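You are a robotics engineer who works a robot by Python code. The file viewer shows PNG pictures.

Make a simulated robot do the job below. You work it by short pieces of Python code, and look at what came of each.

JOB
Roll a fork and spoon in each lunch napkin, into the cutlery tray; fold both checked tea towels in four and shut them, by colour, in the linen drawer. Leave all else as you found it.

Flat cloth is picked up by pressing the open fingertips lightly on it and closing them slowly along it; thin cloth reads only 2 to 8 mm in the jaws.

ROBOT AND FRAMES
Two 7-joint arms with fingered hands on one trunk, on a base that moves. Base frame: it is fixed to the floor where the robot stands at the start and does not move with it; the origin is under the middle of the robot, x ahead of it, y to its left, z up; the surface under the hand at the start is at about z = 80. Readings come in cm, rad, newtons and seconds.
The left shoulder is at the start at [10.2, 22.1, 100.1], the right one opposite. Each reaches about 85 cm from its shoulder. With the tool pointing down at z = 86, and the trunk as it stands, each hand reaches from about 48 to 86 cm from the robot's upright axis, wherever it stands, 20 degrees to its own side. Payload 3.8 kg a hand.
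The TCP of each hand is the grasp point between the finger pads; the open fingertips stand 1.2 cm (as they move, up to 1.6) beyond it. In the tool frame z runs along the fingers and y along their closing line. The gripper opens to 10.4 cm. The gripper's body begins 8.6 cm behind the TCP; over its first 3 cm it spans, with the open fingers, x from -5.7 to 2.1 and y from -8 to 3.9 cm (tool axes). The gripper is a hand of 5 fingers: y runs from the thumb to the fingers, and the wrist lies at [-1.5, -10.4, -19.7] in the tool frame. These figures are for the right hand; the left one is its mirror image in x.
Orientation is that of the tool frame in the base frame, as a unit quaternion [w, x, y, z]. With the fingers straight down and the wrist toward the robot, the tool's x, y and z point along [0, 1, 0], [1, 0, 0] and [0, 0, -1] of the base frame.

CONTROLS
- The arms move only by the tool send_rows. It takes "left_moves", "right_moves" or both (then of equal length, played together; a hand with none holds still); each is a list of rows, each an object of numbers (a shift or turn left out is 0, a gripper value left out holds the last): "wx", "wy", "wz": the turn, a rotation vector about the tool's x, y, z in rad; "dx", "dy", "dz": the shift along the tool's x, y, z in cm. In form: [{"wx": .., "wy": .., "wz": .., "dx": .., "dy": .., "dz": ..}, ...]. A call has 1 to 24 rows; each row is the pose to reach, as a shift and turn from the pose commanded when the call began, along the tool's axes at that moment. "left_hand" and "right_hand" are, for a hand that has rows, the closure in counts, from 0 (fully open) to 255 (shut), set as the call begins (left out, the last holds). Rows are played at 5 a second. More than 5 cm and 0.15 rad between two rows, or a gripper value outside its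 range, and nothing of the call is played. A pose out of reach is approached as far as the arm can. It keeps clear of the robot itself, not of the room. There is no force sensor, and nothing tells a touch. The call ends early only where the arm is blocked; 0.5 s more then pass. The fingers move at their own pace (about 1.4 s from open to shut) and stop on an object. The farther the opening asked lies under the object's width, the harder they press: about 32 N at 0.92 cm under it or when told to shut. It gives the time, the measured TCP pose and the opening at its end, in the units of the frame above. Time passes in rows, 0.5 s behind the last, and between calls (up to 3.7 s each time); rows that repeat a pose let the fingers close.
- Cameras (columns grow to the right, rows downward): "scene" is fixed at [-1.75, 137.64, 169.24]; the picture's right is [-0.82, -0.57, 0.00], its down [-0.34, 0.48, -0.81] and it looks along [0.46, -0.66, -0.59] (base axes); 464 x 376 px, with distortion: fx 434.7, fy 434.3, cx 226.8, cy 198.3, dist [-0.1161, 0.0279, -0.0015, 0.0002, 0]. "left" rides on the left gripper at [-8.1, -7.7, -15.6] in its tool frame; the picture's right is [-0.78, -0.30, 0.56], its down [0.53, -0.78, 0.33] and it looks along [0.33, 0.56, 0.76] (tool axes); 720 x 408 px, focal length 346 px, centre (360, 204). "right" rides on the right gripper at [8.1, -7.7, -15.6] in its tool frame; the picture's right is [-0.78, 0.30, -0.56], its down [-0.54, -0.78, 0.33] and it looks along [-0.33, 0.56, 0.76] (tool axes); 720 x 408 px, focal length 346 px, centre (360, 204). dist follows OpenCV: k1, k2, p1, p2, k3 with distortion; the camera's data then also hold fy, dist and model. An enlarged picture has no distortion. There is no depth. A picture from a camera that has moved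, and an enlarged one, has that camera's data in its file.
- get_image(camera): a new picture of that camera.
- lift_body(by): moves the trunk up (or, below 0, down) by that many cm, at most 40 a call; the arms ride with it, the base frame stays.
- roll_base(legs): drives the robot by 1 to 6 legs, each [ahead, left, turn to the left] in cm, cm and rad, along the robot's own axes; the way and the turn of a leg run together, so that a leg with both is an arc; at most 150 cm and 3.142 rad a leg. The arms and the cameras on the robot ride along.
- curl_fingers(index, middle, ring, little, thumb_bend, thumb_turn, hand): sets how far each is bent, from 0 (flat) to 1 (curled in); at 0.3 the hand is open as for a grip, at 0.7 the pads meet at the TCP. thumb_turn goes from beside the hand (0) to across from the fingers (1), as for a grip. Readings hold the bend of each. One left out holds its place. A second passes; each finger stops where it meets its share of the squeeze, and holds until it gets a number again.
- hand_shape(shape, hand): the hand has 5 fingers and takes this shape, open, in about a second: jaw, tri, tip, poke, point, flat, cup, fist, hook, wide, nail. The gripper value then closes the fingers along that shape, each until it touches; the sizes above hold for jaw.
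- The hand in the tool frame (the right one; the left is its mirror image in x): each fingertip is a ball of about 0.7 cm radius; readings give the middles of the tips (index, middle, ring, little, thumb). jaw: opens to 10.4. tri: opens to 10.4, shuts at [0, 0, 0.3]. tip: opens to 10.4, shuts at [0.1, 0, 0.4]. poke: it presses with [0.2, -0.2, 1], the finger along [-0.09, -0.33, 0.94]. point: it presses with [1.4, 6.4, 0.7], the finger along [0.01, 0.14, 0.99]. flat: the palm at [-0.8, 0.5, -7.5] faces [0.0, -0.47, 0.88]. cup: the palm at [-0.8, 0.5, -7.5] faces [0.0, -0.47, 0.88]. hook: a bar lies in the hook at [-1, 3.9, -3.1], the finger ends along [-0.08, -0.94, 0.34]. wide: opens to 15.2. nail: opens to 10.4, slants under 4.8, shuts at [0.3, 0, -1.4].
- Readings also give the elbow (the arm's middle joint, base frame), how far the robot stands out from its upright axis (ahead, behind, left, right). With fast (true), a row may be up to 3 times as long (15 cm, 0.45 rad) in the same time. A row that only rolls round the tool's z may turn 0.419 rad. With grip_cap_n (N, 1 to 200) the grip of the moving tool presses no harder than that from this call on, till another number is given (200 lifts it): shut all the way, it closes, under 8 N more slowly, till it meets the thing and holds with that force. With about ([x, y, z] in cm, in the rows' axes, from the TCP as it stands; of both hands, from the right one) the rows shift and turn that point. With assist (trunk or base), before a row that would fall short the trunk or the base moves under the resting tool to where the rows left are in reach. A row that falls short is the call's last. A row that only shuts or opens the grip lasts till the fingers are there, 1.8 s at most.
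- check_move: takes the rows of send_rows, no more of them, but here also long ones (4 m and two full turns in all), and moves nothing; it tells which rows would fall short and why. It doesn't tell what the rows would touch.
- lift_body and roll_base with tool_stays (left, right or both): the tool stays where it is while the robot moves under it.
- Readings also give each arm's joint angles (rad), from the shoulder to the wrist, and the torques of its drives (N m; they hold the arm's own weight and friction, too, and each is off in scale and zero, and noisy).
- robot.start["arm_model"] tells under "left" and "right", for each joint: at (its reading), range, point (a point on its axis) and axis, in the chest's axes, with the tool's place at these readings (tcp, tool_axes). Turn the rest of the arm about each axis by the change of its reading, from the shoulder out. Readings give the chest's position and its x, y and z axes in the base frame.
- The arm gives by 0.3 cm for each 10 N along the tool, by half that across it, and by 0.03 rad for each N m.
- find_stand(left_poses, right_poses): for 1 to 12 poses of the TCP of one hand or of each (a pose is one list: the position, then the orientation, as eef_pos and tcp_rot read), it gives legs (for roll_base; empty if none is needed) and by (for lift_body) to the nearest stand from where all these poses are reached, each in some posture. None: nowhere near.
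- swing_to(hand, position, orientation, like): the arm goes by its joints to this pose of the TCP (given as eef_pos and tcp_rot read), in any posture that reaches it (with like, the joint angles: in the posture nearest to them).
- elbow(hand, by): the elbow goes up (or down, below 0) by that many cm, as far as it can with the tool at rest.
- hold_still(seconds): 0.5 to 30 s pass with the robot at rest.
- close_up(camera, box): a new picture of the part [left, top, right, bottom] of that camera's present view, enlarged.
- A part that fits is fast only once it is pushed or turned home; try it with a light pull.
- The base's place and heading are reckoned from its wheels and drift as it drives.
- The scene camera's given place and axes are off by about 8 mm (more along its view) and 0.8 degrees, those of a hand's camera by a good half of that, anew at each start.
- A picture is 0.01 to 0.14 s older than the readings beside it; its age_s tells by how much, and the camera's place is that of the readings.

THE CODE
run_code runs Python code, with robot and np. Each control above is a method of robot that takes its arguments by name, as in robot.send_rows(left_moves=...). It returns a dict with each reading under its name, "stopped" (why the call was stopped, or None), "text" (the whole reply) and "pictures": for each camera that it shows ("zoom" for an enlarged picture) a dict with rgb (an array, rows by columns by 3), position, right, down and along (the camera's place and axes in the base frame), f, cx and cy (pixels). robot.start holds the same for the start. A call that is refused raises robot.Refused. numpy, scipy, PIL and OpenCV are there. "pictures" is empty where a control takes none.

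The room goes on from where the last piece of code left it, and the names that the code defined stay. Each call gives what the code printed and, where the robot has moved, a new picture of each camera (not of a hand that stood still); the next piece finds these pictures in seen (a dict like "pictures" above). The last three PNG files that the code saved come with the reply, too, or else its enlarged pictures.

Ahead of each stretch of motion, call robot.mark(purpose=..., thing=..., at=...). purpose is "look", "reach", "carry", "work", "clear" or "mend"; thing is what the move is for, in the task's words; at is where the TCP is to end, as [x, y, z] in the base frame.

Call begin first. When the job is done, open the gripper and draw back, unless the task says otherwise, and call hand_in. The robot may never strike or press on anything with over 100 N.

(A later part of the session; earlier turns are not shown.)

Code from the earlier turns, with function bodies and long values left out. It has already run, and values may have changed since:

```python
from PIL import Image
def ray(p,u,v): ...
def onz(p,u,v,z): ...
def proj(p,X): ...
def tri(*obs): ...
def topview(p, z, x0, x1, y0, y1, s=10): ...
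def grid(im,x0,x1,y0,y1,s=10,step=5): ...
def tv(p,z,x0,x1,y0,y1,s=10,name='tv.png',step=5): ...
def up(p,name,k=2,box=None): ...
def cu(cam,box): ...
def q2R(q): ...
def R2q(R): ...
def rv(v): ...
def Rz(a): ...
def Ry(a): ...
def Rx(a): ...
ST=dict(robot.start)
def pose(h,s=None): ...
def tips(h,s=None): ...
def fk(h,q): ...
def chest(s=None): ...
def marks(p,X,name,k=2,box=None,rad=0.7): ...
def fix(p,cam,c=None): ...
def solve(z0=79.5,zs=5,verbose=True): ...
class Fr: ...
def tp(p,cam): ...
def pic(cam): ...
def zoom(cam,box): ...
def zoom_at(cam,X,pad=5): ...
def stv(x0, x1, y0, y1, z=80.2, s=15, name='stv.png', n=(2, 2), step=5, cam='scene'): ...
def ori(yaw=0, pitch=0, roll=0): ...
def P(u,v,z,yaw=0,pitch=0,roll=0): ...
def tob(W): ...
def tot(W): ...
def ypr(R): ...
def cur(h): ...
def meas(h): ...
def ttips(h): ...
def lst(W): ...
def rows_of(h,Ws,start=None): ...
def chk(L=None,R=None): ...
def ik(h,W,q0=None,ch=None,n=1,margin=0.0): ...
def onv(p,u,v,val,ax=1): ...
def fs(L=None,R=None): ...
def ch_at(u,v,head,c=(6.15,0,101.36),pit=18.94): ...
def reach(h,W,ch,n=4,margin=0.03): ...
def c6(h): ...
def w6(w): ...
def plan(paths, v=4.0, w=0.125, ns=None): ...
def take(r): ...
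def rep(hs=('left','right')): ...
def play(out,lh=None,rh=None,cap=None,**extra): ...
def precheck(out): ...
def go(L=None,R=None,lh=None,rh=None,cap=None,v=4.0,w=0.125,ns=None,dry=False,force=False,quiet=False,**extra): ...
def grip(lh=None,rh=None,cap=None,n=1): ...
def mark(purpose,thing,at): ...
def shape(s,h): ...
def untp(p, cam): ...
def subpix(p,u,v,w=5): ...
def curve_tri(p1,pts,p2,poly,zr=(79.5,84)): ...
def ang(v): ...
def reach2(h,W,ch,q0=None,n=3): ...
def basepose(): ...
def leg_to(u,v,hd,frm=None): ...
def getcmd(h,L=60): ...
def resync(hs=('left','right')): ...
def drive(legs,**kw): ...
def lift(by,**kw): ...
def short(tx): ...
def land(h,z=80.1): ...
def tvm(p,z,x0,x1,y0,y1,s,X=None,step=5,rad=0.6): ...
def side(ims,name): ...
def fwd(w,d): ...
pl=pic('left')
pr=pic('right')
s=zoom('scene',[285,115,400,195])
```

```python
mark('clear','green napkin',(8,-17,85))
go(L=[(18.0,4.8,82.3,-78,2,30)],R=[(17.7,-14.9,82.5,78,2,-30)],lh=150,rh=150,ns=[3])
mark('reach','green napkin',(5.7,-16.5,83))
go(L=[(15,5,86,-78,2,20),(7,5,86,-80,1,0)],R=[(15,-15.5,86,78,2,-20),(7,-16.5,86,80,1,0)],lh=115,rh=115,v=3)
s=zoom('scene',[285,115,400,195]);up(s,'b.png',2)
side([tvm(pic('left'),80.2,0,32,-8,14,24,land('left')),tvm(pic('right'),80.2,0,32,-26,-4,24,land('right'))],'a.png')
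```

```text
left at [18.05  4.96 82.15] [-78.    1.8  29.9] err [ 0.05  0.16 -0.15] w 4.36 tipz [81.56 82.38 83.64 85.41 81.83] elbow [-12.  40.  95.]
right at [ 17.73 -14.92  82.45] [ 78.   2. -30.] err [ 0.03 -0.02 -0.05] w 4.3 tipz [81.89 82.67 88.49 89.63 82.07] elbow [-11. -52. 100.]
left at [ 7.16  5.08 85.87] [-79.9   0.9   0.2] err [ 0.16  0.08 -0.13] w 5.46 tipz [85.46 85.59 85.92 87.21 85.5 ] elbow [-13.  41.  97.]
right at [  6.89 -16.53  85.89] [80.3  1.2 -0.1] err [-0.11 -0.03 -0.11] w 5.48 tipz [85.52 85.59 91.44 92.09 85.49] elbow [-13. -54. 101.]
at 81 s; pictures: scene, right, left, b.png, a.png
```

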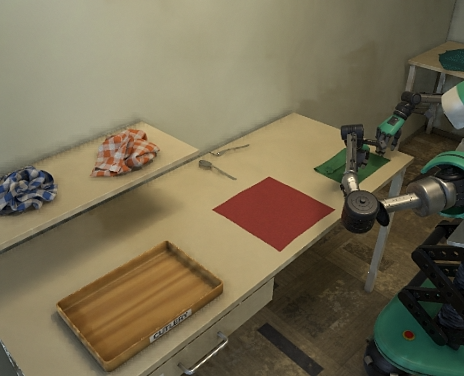

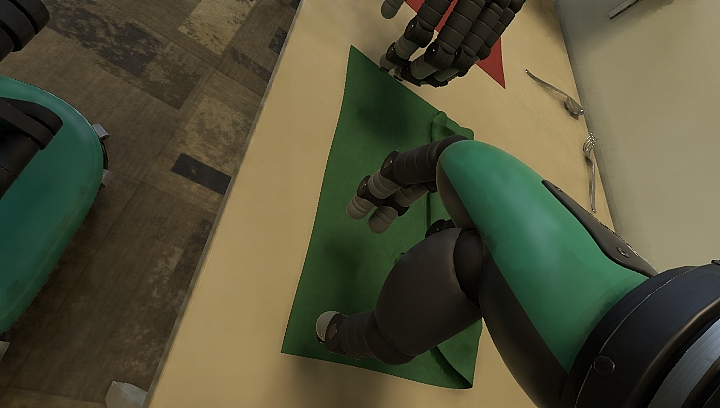

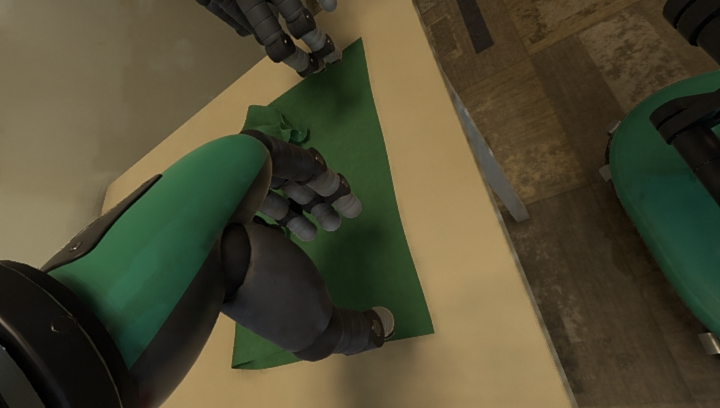

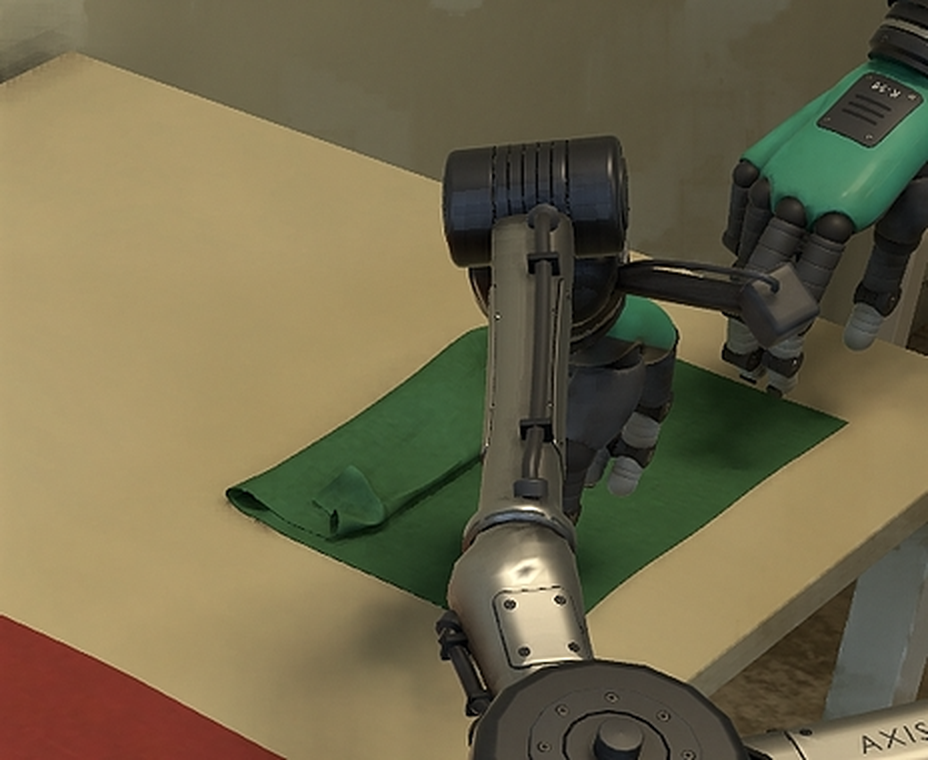

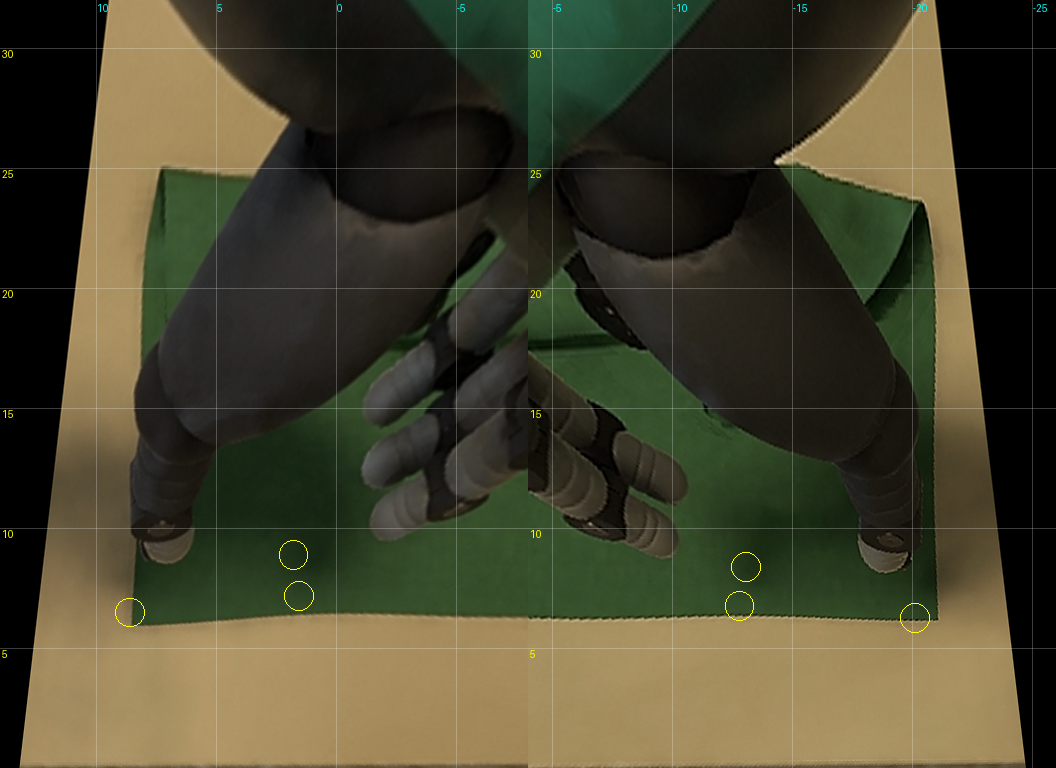

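```python
mark('reach','green napkin',(9.4,-17.3,81))
pa=dict(L=[(8.5,6,85,-40,1,0),(9.4,5.4,83,-4,1.5,0),(9.4,5.4,81.08,-4,1.5,0)],R=[(8.5,-17.7,85,40,1,0),(9.4,-17.4,83,4,1.5,0),(9.4,-17.4,81.0,4,1.5,0)])
go(**pa,dry=True)
```

```text
13 rows every row is in reach
left fingertips at the last pose, as now bent (base frame): [[40.6, -3.2, 80.7], [41.2, -1.6, 80.8], [41.6, 0.1, 81.2], [42.2, 1.5, 82.5], [33.9, -0.8, 80.7]]
right fingertips at the last pose, as now bent (base frame): [[36.8, -23.8, 80.7], [36.6, -25.5, 80.7], [32.0, -26.5, 86.6], [31.7, -27.6, 87.1], [29.5, -23.7, 80.6]]
at 81 s; pictures: scene
```

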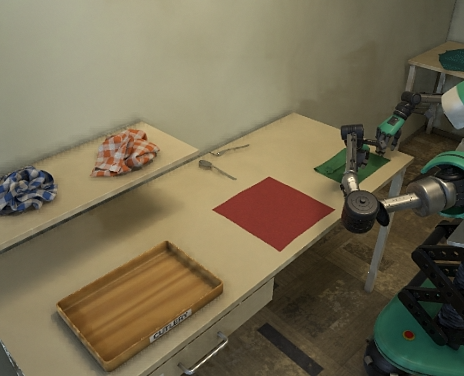

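```python
go(**pa,lh=160,rh=160,v=[4,3,0.9])
print(ST['left_fingertips'],ST['right_fingertips'])
def both(name='a.png',bl=[230,120,490,380],br=[230,120,490,380]):
    side([Image.fromarray(zoom('left',bl)['rgb']),Image.fromarray(zoom('right',br)['rgb'])],name)
both('a.png')
go(L=[(11.0,5.3,81.08,-4,2.5,0)],R=[(11.0,-17.3,81.0,4,2.5,0)],lh=255,rh=255,cap=7,ns=[7])
both('b.png')
print(ST['left_fingertips'],ST['right_fingertips'])
```

```text
left at [ 9.29  5.36 81.36] [-3.9  1.6 -0.2] err [-0.11 -0.04  0.28] w 3.85 tipz [80.99 81.02 81.41 82.69 81.14] elbow [-11.  39.  95.]
right at [  9.35 -17.46  81.27] [3.9 1.5 0.2] err [-0.05 -0.06  0.27] w 3.88 tipz [80.96 80.95 86.74 87.45 80.91] elbow [-10. -51. 102.]
[[-0.62, 2.56, 0.44], [1.09, 2.53, 0.41], [2.74, 2.67, 0.01], [4.29, 2.9, -1.27], [0.0, -2.64, 0.15]] [[0.77, 2.71, 0.38], [-0.88, 2.57, 0.39], [-2.54, -0.75, -5.5], [-3.61, -0.78, -6.21], [-0.05, -2.72, 0.29]]
left at [10.77  5.33 81.49] [-3.9  2.4  0.1] err [-0.23  0.03  0.41] w 0.02 tipz [81.06 81.01 81.57 82.69 80.93] elbow [-10.  38.  95.]
right at [ 10.8  -17.33  81.35] [ 3.9  2.3 -0.2] err [-0.2  -0.03  0.35] w 0.01 tipz [81.05 80.95 86.82 87.54 81.04] elbow [-10. -51. 102.]
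[[-0.67, 0.31, 0.44], [1.08, 0.16, 0.49], [2.82, 0.48, -0.06], [4.28, 0.27, -1.19], [0.06, -1.0, 0.52]] [[0.91, 0.03, 0.3], [-0.94, 0.0, 0.4], [-2.54, -0.75, -5.5], [-3.61, -0.78, -6.21], [-0.01, -1.12, 0.27]]
at 87 s; pictures: scene, right, left, a.png, b.png
```

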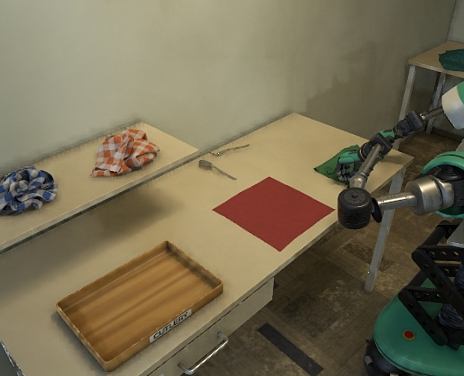

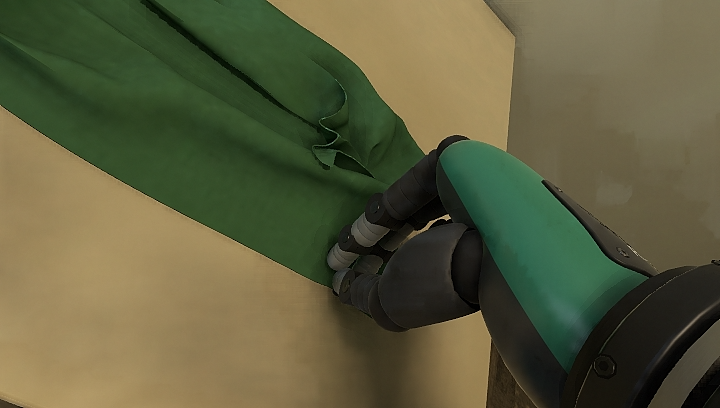

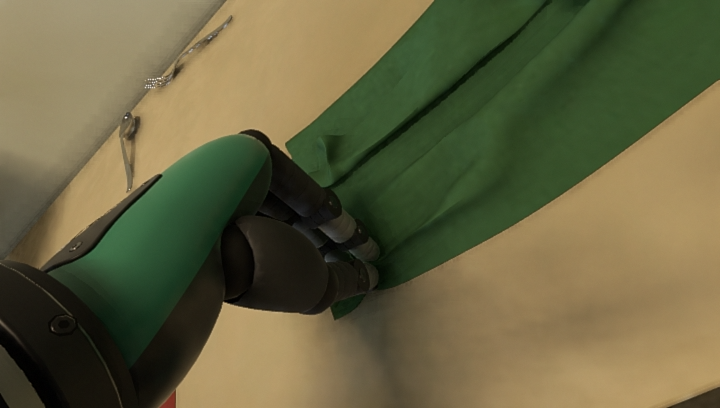

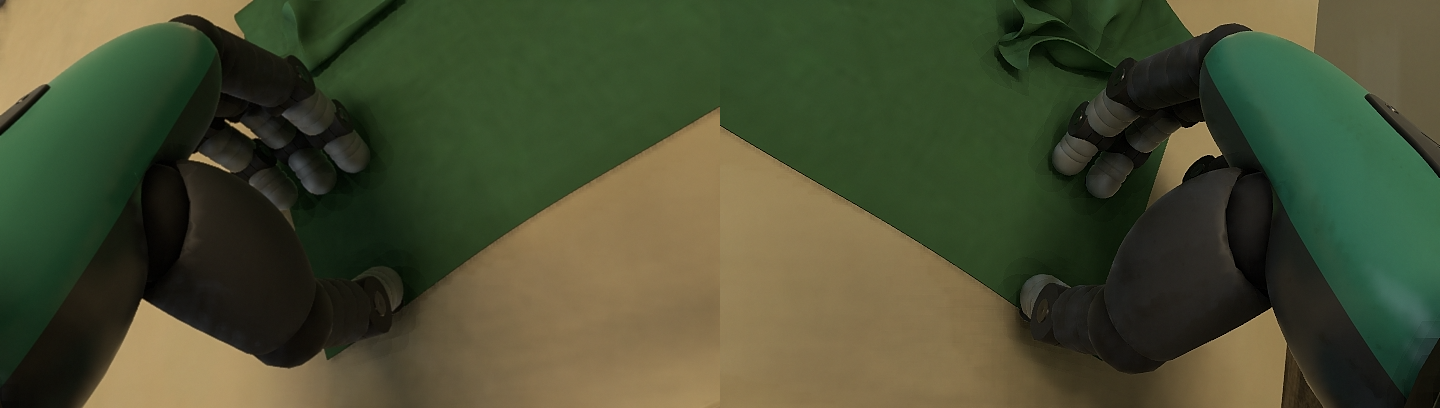

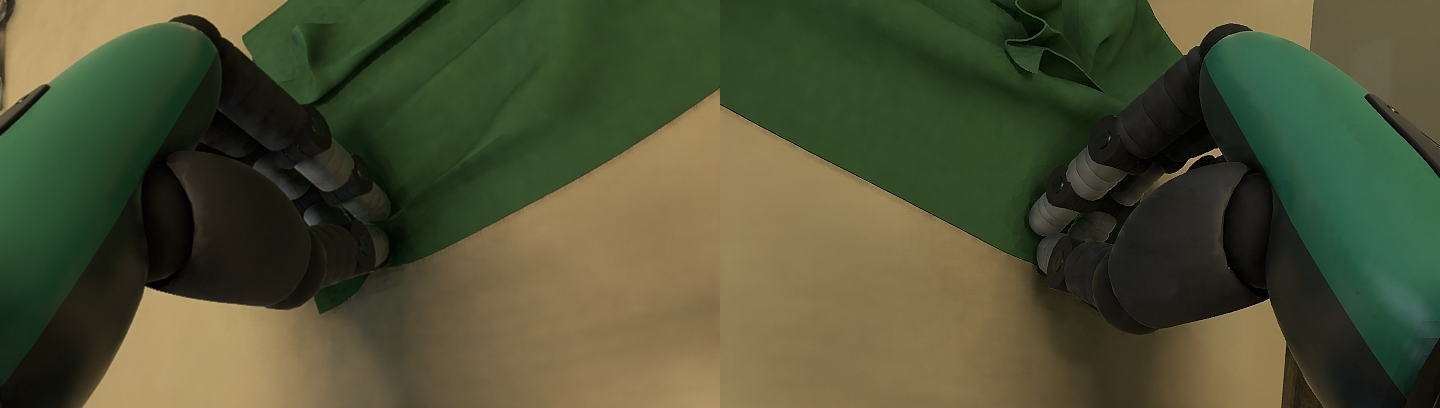

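```python
mark('mend','green napkin',(11,-17.3,81))
go(L=[(11.0,5.3,82.2,-4,0,0),(11,5.3,83.5,-4,-1,0)],R=[(11.0,-17.3,82.2,4,0,0),(11,-17.3,83.5,4,-1,0)],ns=[1,1])
grip(lh=140,rh=140,cap=200)
side([tvm(pic('left'),80.2,2,30,-8,14,26,land('left')),tvm(pic('right'),80.2,2,30,-26,-4,26,land('right'))],'a.png')
```

```text
left at [10.91  5.48 83.43] [-3.7 -1.1 -0.1] err [-0.09  0.18 -0.07] w 0.02 tipz [83.03 82.94 83.37 84.61 83.05] elbow [-9. 38. 96.]
right at [ 10.91 -17.27  83.45] [ 3.9 -0.7  0. ] err [-0.09  0.03 -0.05] w 0.01 tipz [83.04 82.91 89.37 90.06 83.13] elbow [-10. -51. 103.]
left at [10.93  5.47 83.4 ] [-3.8 -1.1  0. ] err [-0.07  0.17 -0.1 ] w 4.73 tipz [83.01 82.95 83.39 84.62 83.26] elbow [-9. 38. 96.]
right at [ 10.94 -17.31  83.44] [ 3.8 -0.7  0.1] err [-0.06 -0.01 -0.06] w 4.56 tipz [83.01 82.98 89.03 89.63 83.19] elbow [-10. -51. 103.]
at 89 s; pictures: scene, right, left, a.png
```

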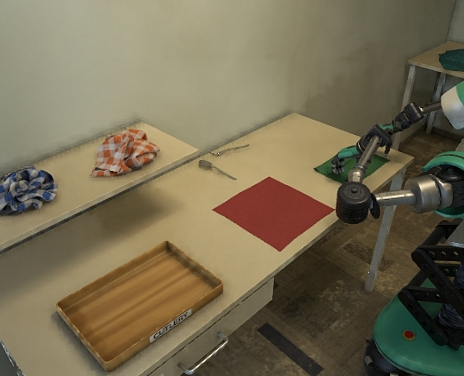

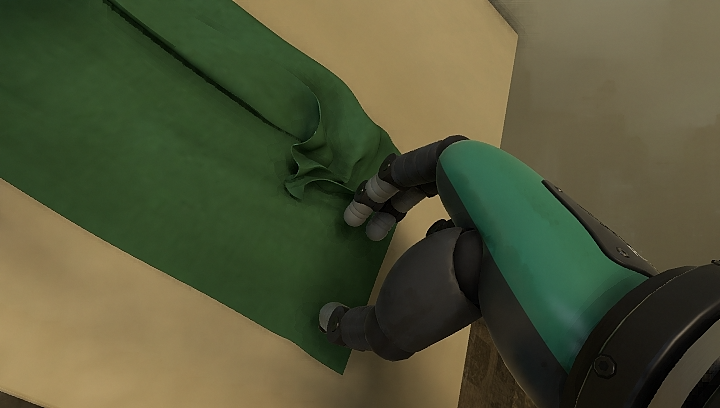

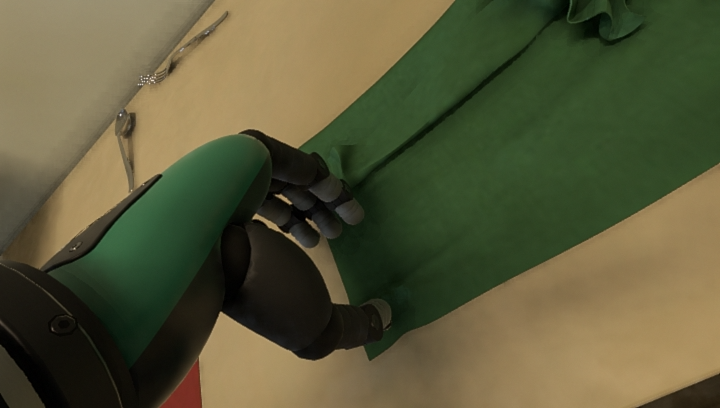

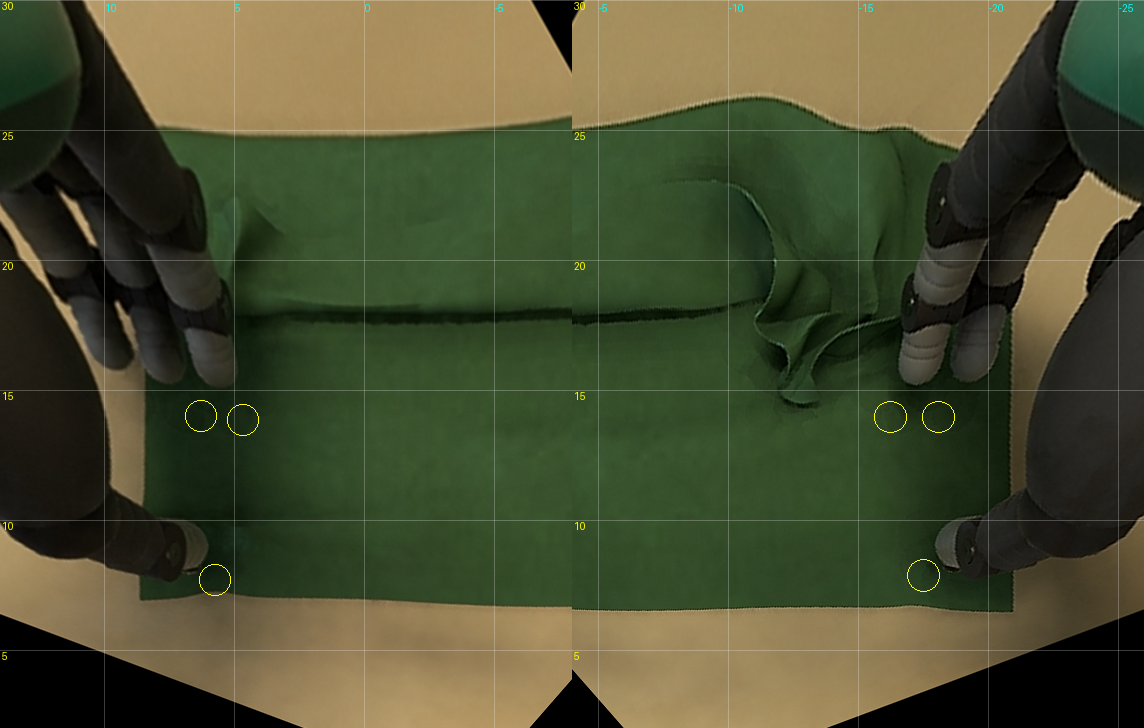

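```python
b0=(zoom('left',[290,170,440,350]),zoom('right',[280,170,430,350]))
go(L=[(8.8,5.4,82.4,-4,0.5,0),(8.8,5.4,80.9,-4,0.5,0)],R=[(8.7,-17.4,82.4,4,0.5,0),(8.7,-17.4,80.82,4,0.5,0)],v=[2,0.8])
print(ST['left_fingertips'],ST['right_fingertips'])
both('a.png')
go(L=[(9.9,5.35,80.9,-4,0.8,0)],R=[(9.8,-17.35,80.82,4,0.8,0)],lh=197,rh=197,cap=7,ns=[4])
both('b.png')
print(ST['left_fingertips'],ST['right_fingertips'])
```

```text
left at [ 8.79  5.36 81.2 ] [-3.8  0.8 -0.3] err [-0.01 -0.04  0.3 ] w 4.71 tipz [80.91 80.85 81.23 82.39 80.96] elbow [-11.  39.  95.]
right at [  8.77 -17.36  81.04] [3.8 0.5 0. ] err [0.07 0.04 0.22] w 4.64 tipz [80.66 80.64 86.62 87.22 80.72] elbow [-10. -51. 102.]
[[-0.62, 2.98, 0.33], [1.0, 3.01, 0.39], [2.79, 3.12, 0.0], [4.18, 3.23, -1.17], [0.05, -3.24, 0.2]] [[0.83, 3.09, 0.41], [-0.99, 2.97, 0.42], [-2.51, -0.69, -5.59], [-3.76, -0.75, -6.19], [-0.01, -3.08, 0.29]]
left at [ 9.78  5.32 81.03] [-4.1  1.1 -0.1] err [-0.12 -0.03  0.13] w 2.54 tipz [80.78 80.75 81.06 82.28 80.95] elbow [-10.  39.  95.]
right at [  9.86 -17.44  81.08] [3.8 1.1 0.1] err [ 0.06 -0.09  0.26] w 2.81 tipz [80.83 80.91 87.21 87.82 80.98] elbow [-10. -51. 102.]
[[-0.62, 1.6, 0.28], [1.14, 1.93, 0.31], [2.82, 1.57, -0.01], [4.35, 1.91, -1.22], [-0.03, -1.3, 0.06]] [[0.86, 1.89, 0.29], [-0.87, 1.82, 0.2], [-2.39, -0.61, -6.15], [-3.54, -0.73, -6.76], [0.15, -1.37, 0.07]]
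at 91 s; pictures: scene, right, left, a.png, b.png
```

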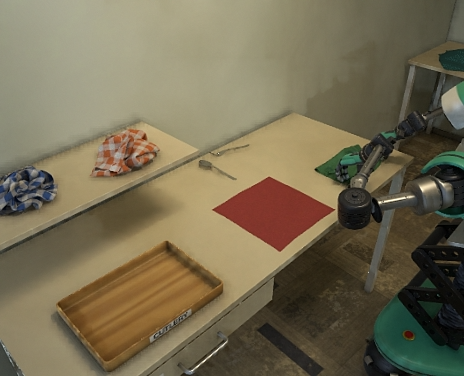

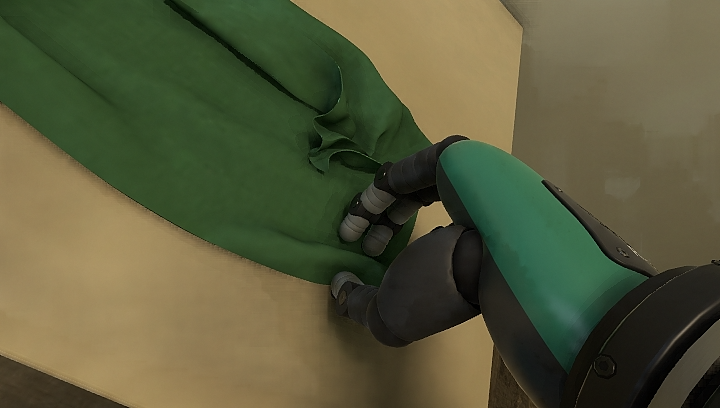

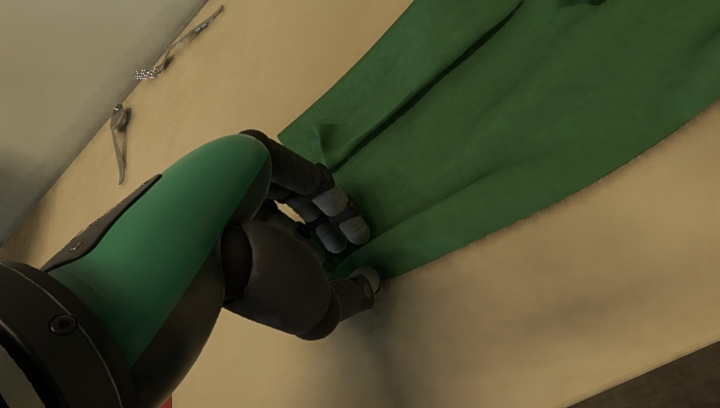

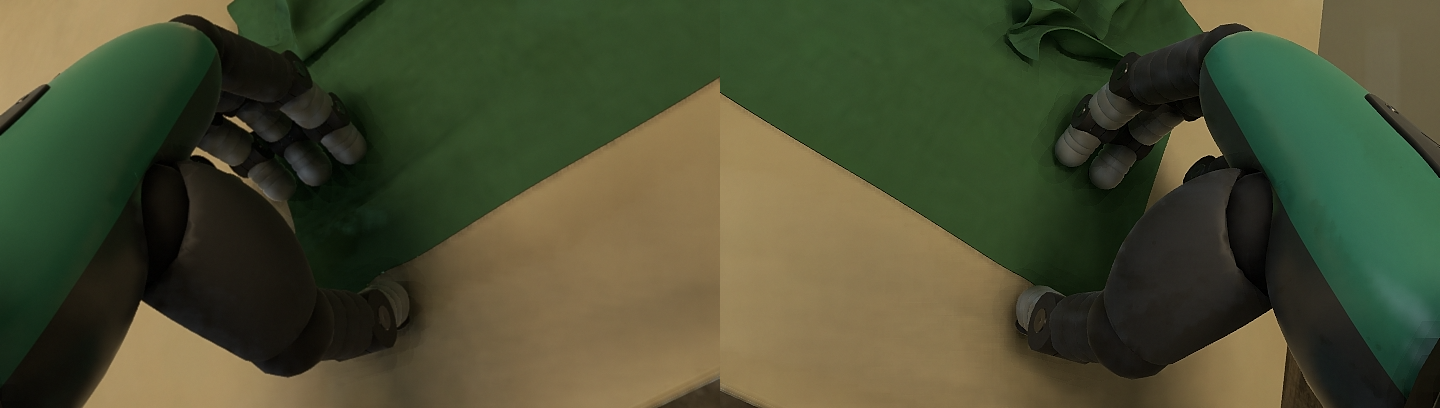

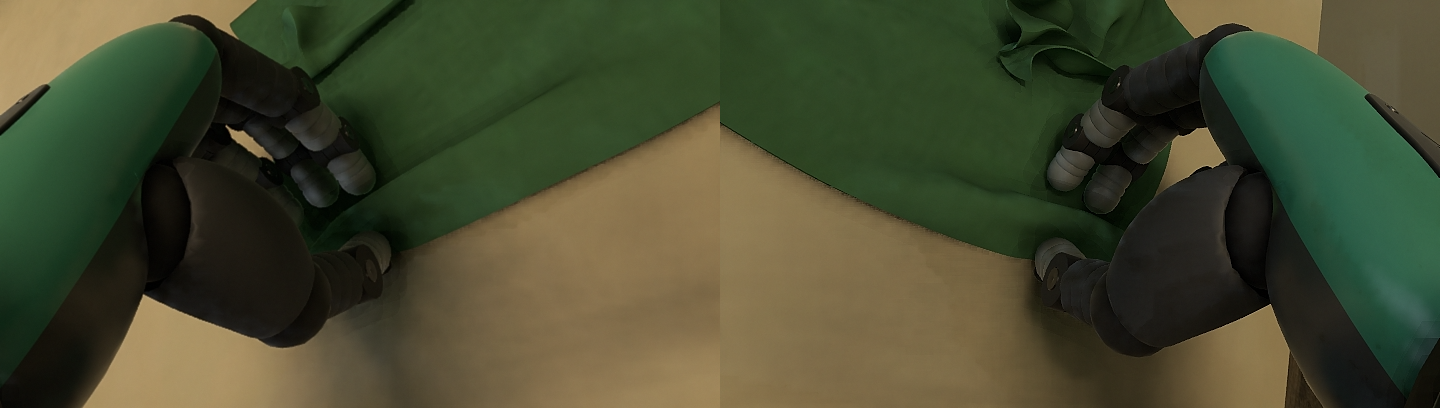

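```python
go(L=[(10.0,5.35,80.85,-4,0.8,0)],R=[(9.9,-17.35,80.8,4,0.8,0)],lh=255,rh=255,cap=200,ns=[4])
both('b.png',[290,200,430,340],[290,200,430,340])
print(ST['left_fingertips'],ST['right_fingertips'])
```

```text
left at [ 9.87  5.37 81.13] [-3.9  1.3 -0.2] err [-0.13  0.02  0.28] w 0.38 tipz [80.85 80.86 81.11 82.32 81.49] elbow [-10.  39.  95.]
right at [  9.8  -17.22  81.17] [4.  1.4 0.2] err [-0.1   0.13  0.37] w 0.56 tipz [80.76 81.26 87.65 88.18 81.39] elbow [-10. -51. 102.]
[[-1.39, 0.66, 0.3], [1.01, 0.93, 0.29], [2.79, 0.52, 0.02], [4.3, 0.77, -1.18], [-0.24, 0.59, -0.35]] [[0.47, 1.27, 0.44], [-0.99, 0.0, -0.09], [-2.5, -0.57, -6.5], [-3.72, -0.5, -7.03], [0.27, 0.3, -0.21]]
at 94 s; pictures: scene, right, left, b.png
```

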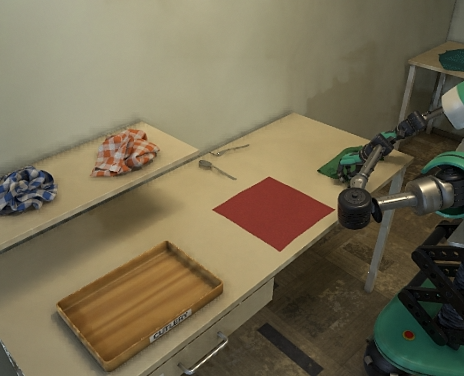

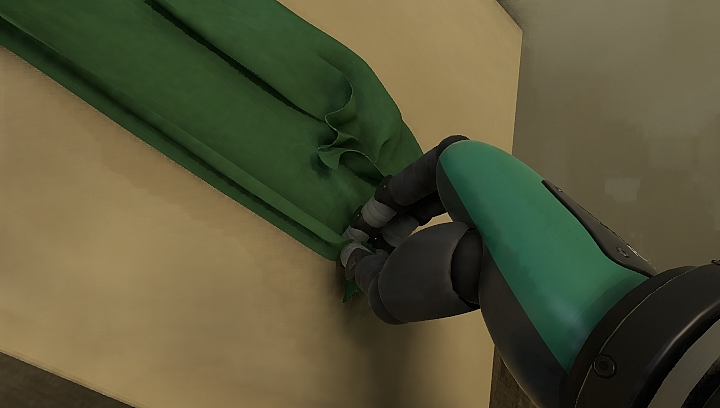

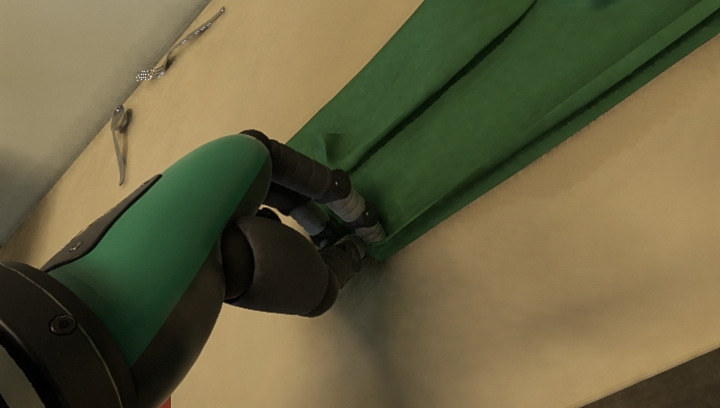

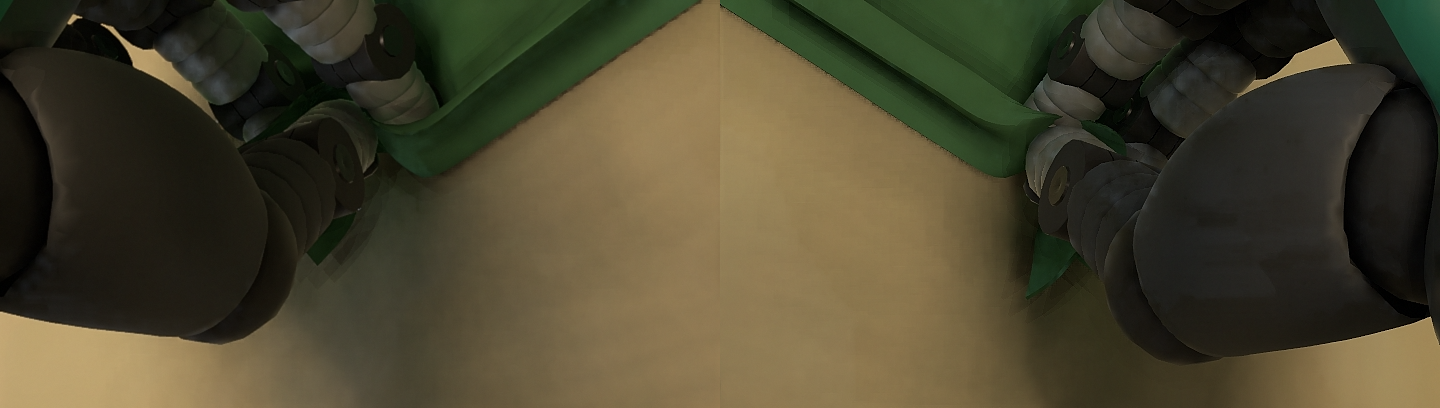

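```python
mark('work','green napkin',(26,-17.3,82.5))
def sym(ws,vl,vr): 
    return dict(L=[(u,vl,z,-y,p,-r) for u,z,y,p,r in ws],R=[(u,vr,z,y,p,r) for u,z,y,p,r in ws])
go(**sym([(11.5,84.3,4,0,0),(16,87.6,4,-6,0),(21,88,4,-14,0)],5.35,-17.35),v=2,cap=14)
side([Image.fromarray(pic('left')['rgb']),Image.fromarray(pic('right')['rgb'])],'a.png')
s=zoom('scene',[285,115,400,195]);up(s,'b.png',2)
```

```text
left at [20.91  5.13 88.  ] [ -4.1 -14.3  -0.1] err [-0.09 -0.22  0.  ] w 0.01 tipz [87.25 87.19 88.   89.14 88.06] elbow [-3. 32. 99.]
right at [ 20.97 -17.29  88.05] [  4.1 -14.1   0.2] err [-0.03  0.06  0.05] w 0.0 tipz [87.11 88.21 94.48 94.98 88.01] elbow [ -4. -45. 104.]
at 97 s; pictures: scene, right, left, a.png, b.png
```

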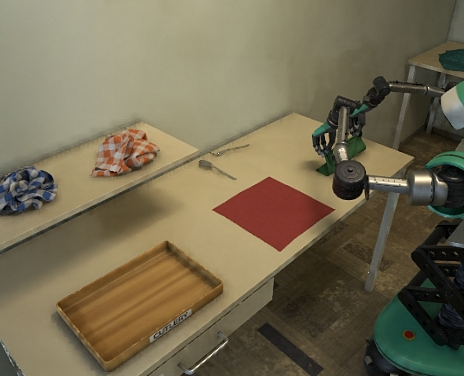

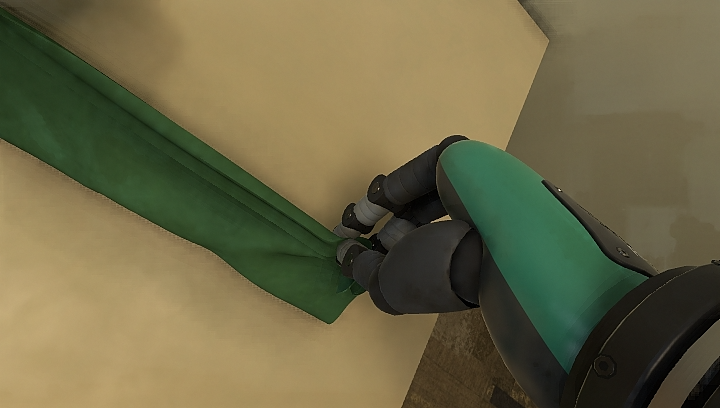

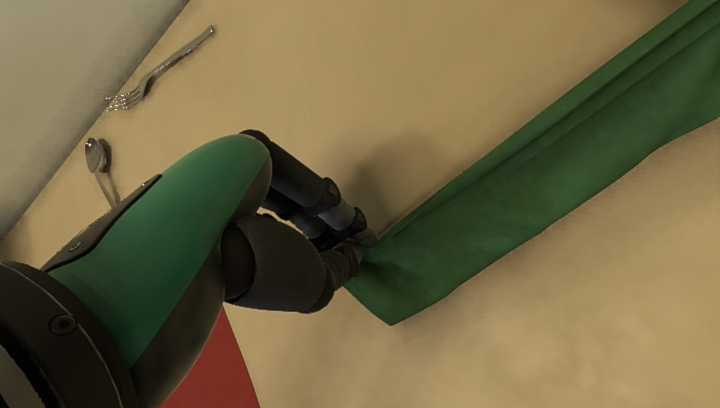

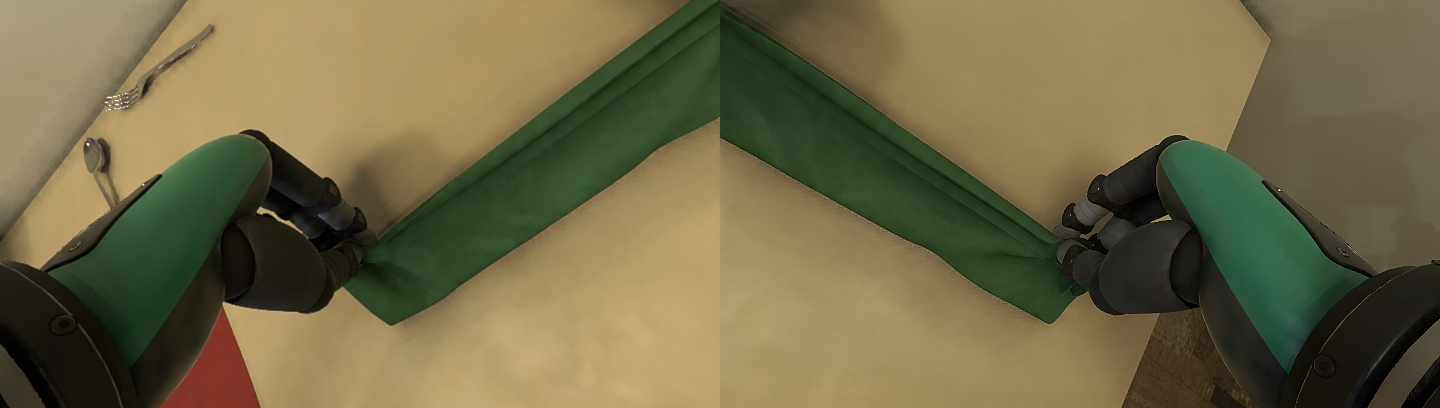

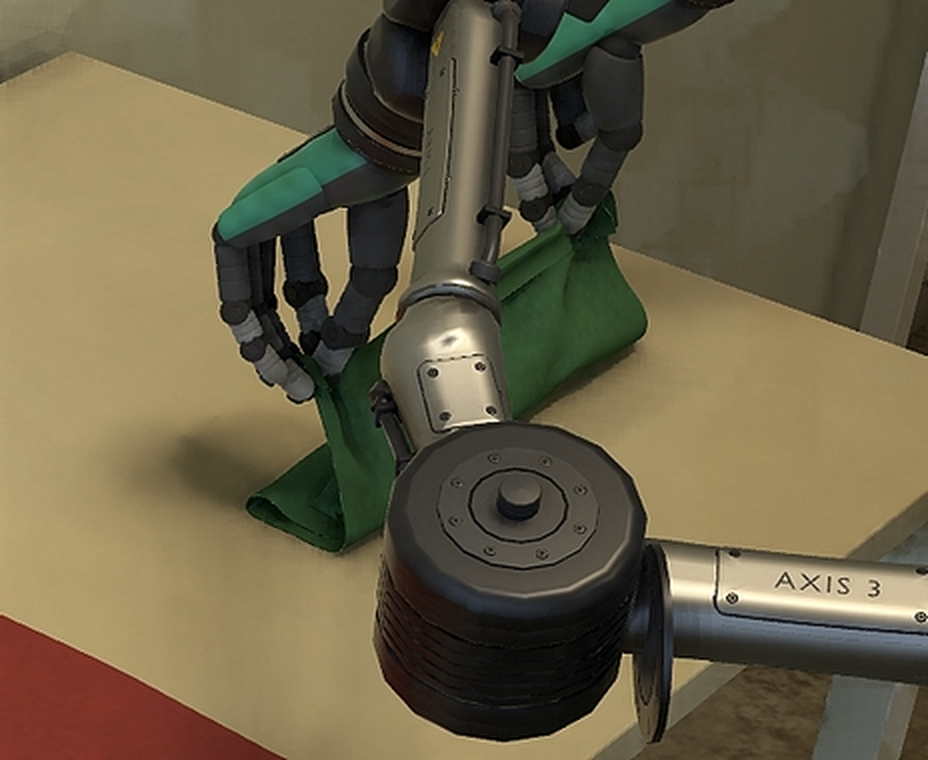

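```python
go(**sym([(24.6,86.3,4,-21,0),(26.8,83.6,4,-26,0),(27.2,82.3,4,-28,0)],5.35,-17.35),v=1.6)
side([Image.fromarray(pic('left')['rgb']),Image.fromarray(pic('right')['rgb'])],'a.png')
s=zoom('scene',[285,115,400,195]);up(s,'b.png',2)
print(ST['left_fingertips'],ST['right_fingertips'])
```

```text
left at [27.26  5.25 82.3 ] [ -4.4 -27.9  -0.4] err [ 0.06 -0.1   0.  ] w 0.01 tipz [81.38 81.34 82.28 83.24 82.22] elbow [-0. 24. 98.]
right at [ 27.19 -17.29  82.31] [  4.3 -28.    0.3] err [-0.01  0.06  0.01] w 0.0 tipz [81.11 82.55 88.31 88.74 82.16] elbow [ -0. -37. 102.]
[[-0.62, 1.0, 0.52], [1.13, 0.89, 0.61], [2.77, 0.02, -0.01], [4.33, 0.24, -1.22], [0.25, 0.55, -0.2]] [[1.01, 1.39, 0.62], [-1.02, -0.39, -0.07], [-2.5, -0.57, -6.5], [-3.72, -0.5, -7.03], [0.5, 0.45, -0.07]]
at 99 s; pictures: scene, right, left, a.png, b.png
```

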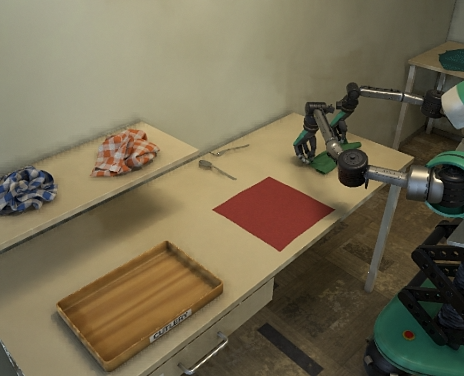

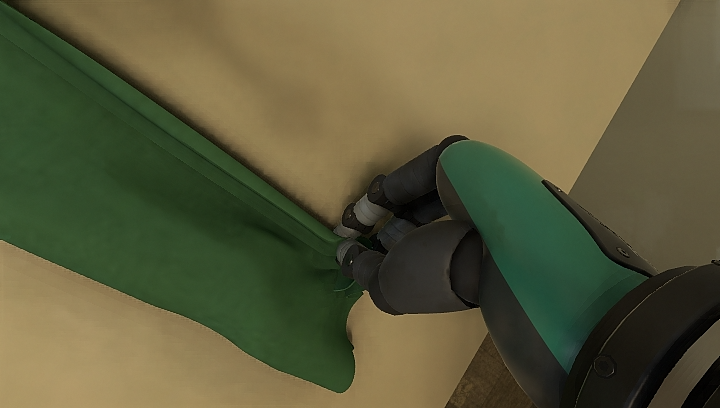

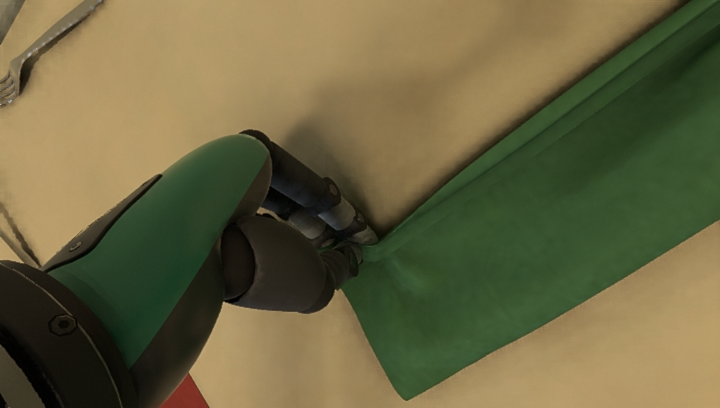

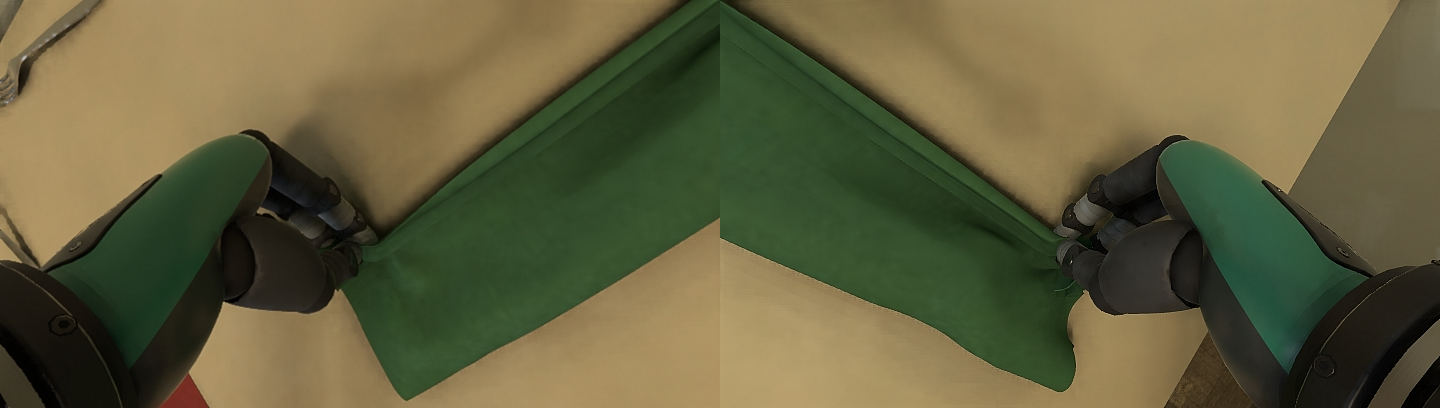

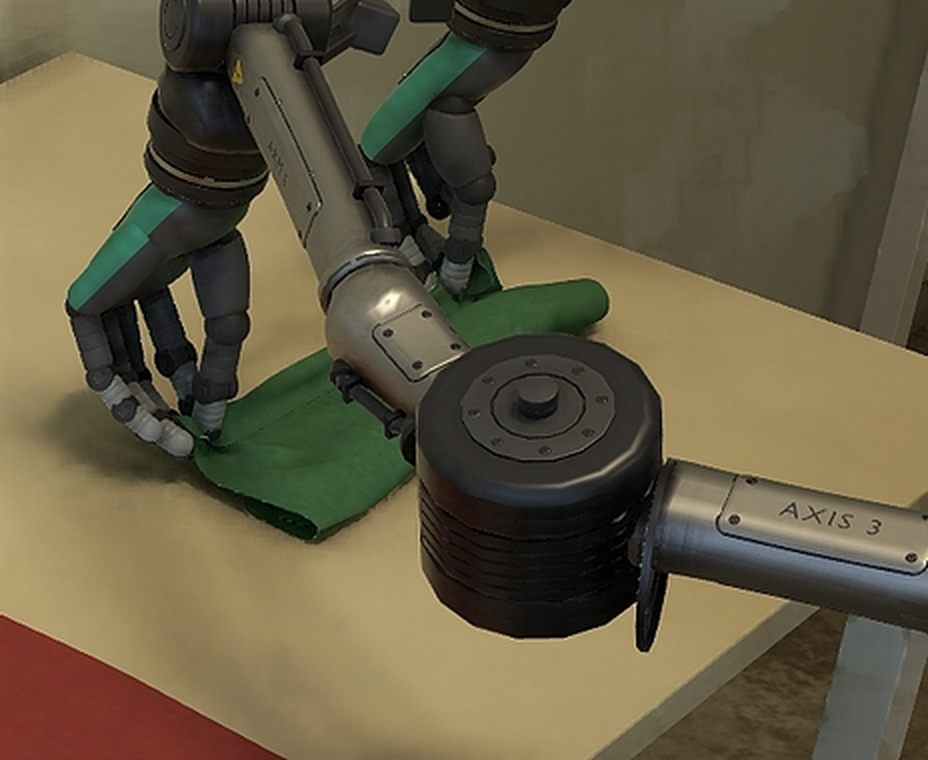

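```python
mark('clear','green napkin',(30,-17.3,88))
grip(lh=190,rh=190,cap=200)
go(L=[(30,5.35,82.3,-4,-18,0),(31.5,6,84.5,-6,-8,0),(29,7,90,-8,0,0)],R=[(30,-17.35,82.3,4,-18,0),(31.5,-18,84.5,6,-8,0),(29,-19,90,8,0,0)],v=2.2)
side([tvm(pic('left'),80.6,14,36,-8,14,26),tvm(pic('right'),80.6,14,36,-26,-4,26)],'a.png')
s=zoom('scene',[285,115,400,195]);up(s,'b.png',2)
```

```text
left at [27.31  5.39 82.19] [ -4.3 -28.   -0.3] err [ 0.11  0.04 -0.11] w 2.61 tipz [80.9  80.93 81.22 82.16 82.91] elbow [ 0. 24. 98.]
right at [ 27.23 -17.31  82.26] [  4.2 -28.    0.1] err [ 0.03  0.04 -0.04] w 2.78 tipz [80.93 80.97 87.38 88.06 82.96] elbow [ -0. -37. 102.]
left at [28.98  7.05 89.87] [-7.8 -0.1  0.1] err [-0.02  0.05 -0.13] w 2.6 tipz [89.44 89.48 89.88 91.04 89.54] elbow [-3. 32. 99.]
right at [ 28.99 -19.15  90.14] [ 7.9 -0.   0.2] err [-0.01 -0.15  0.14] w 2.76 tipz [89.71 89.74 95.57 96.28 89.8 ] elbow [ -4. -45. 105.]
at 102 s; pictures: scene, right, left, a.png, b.png
```

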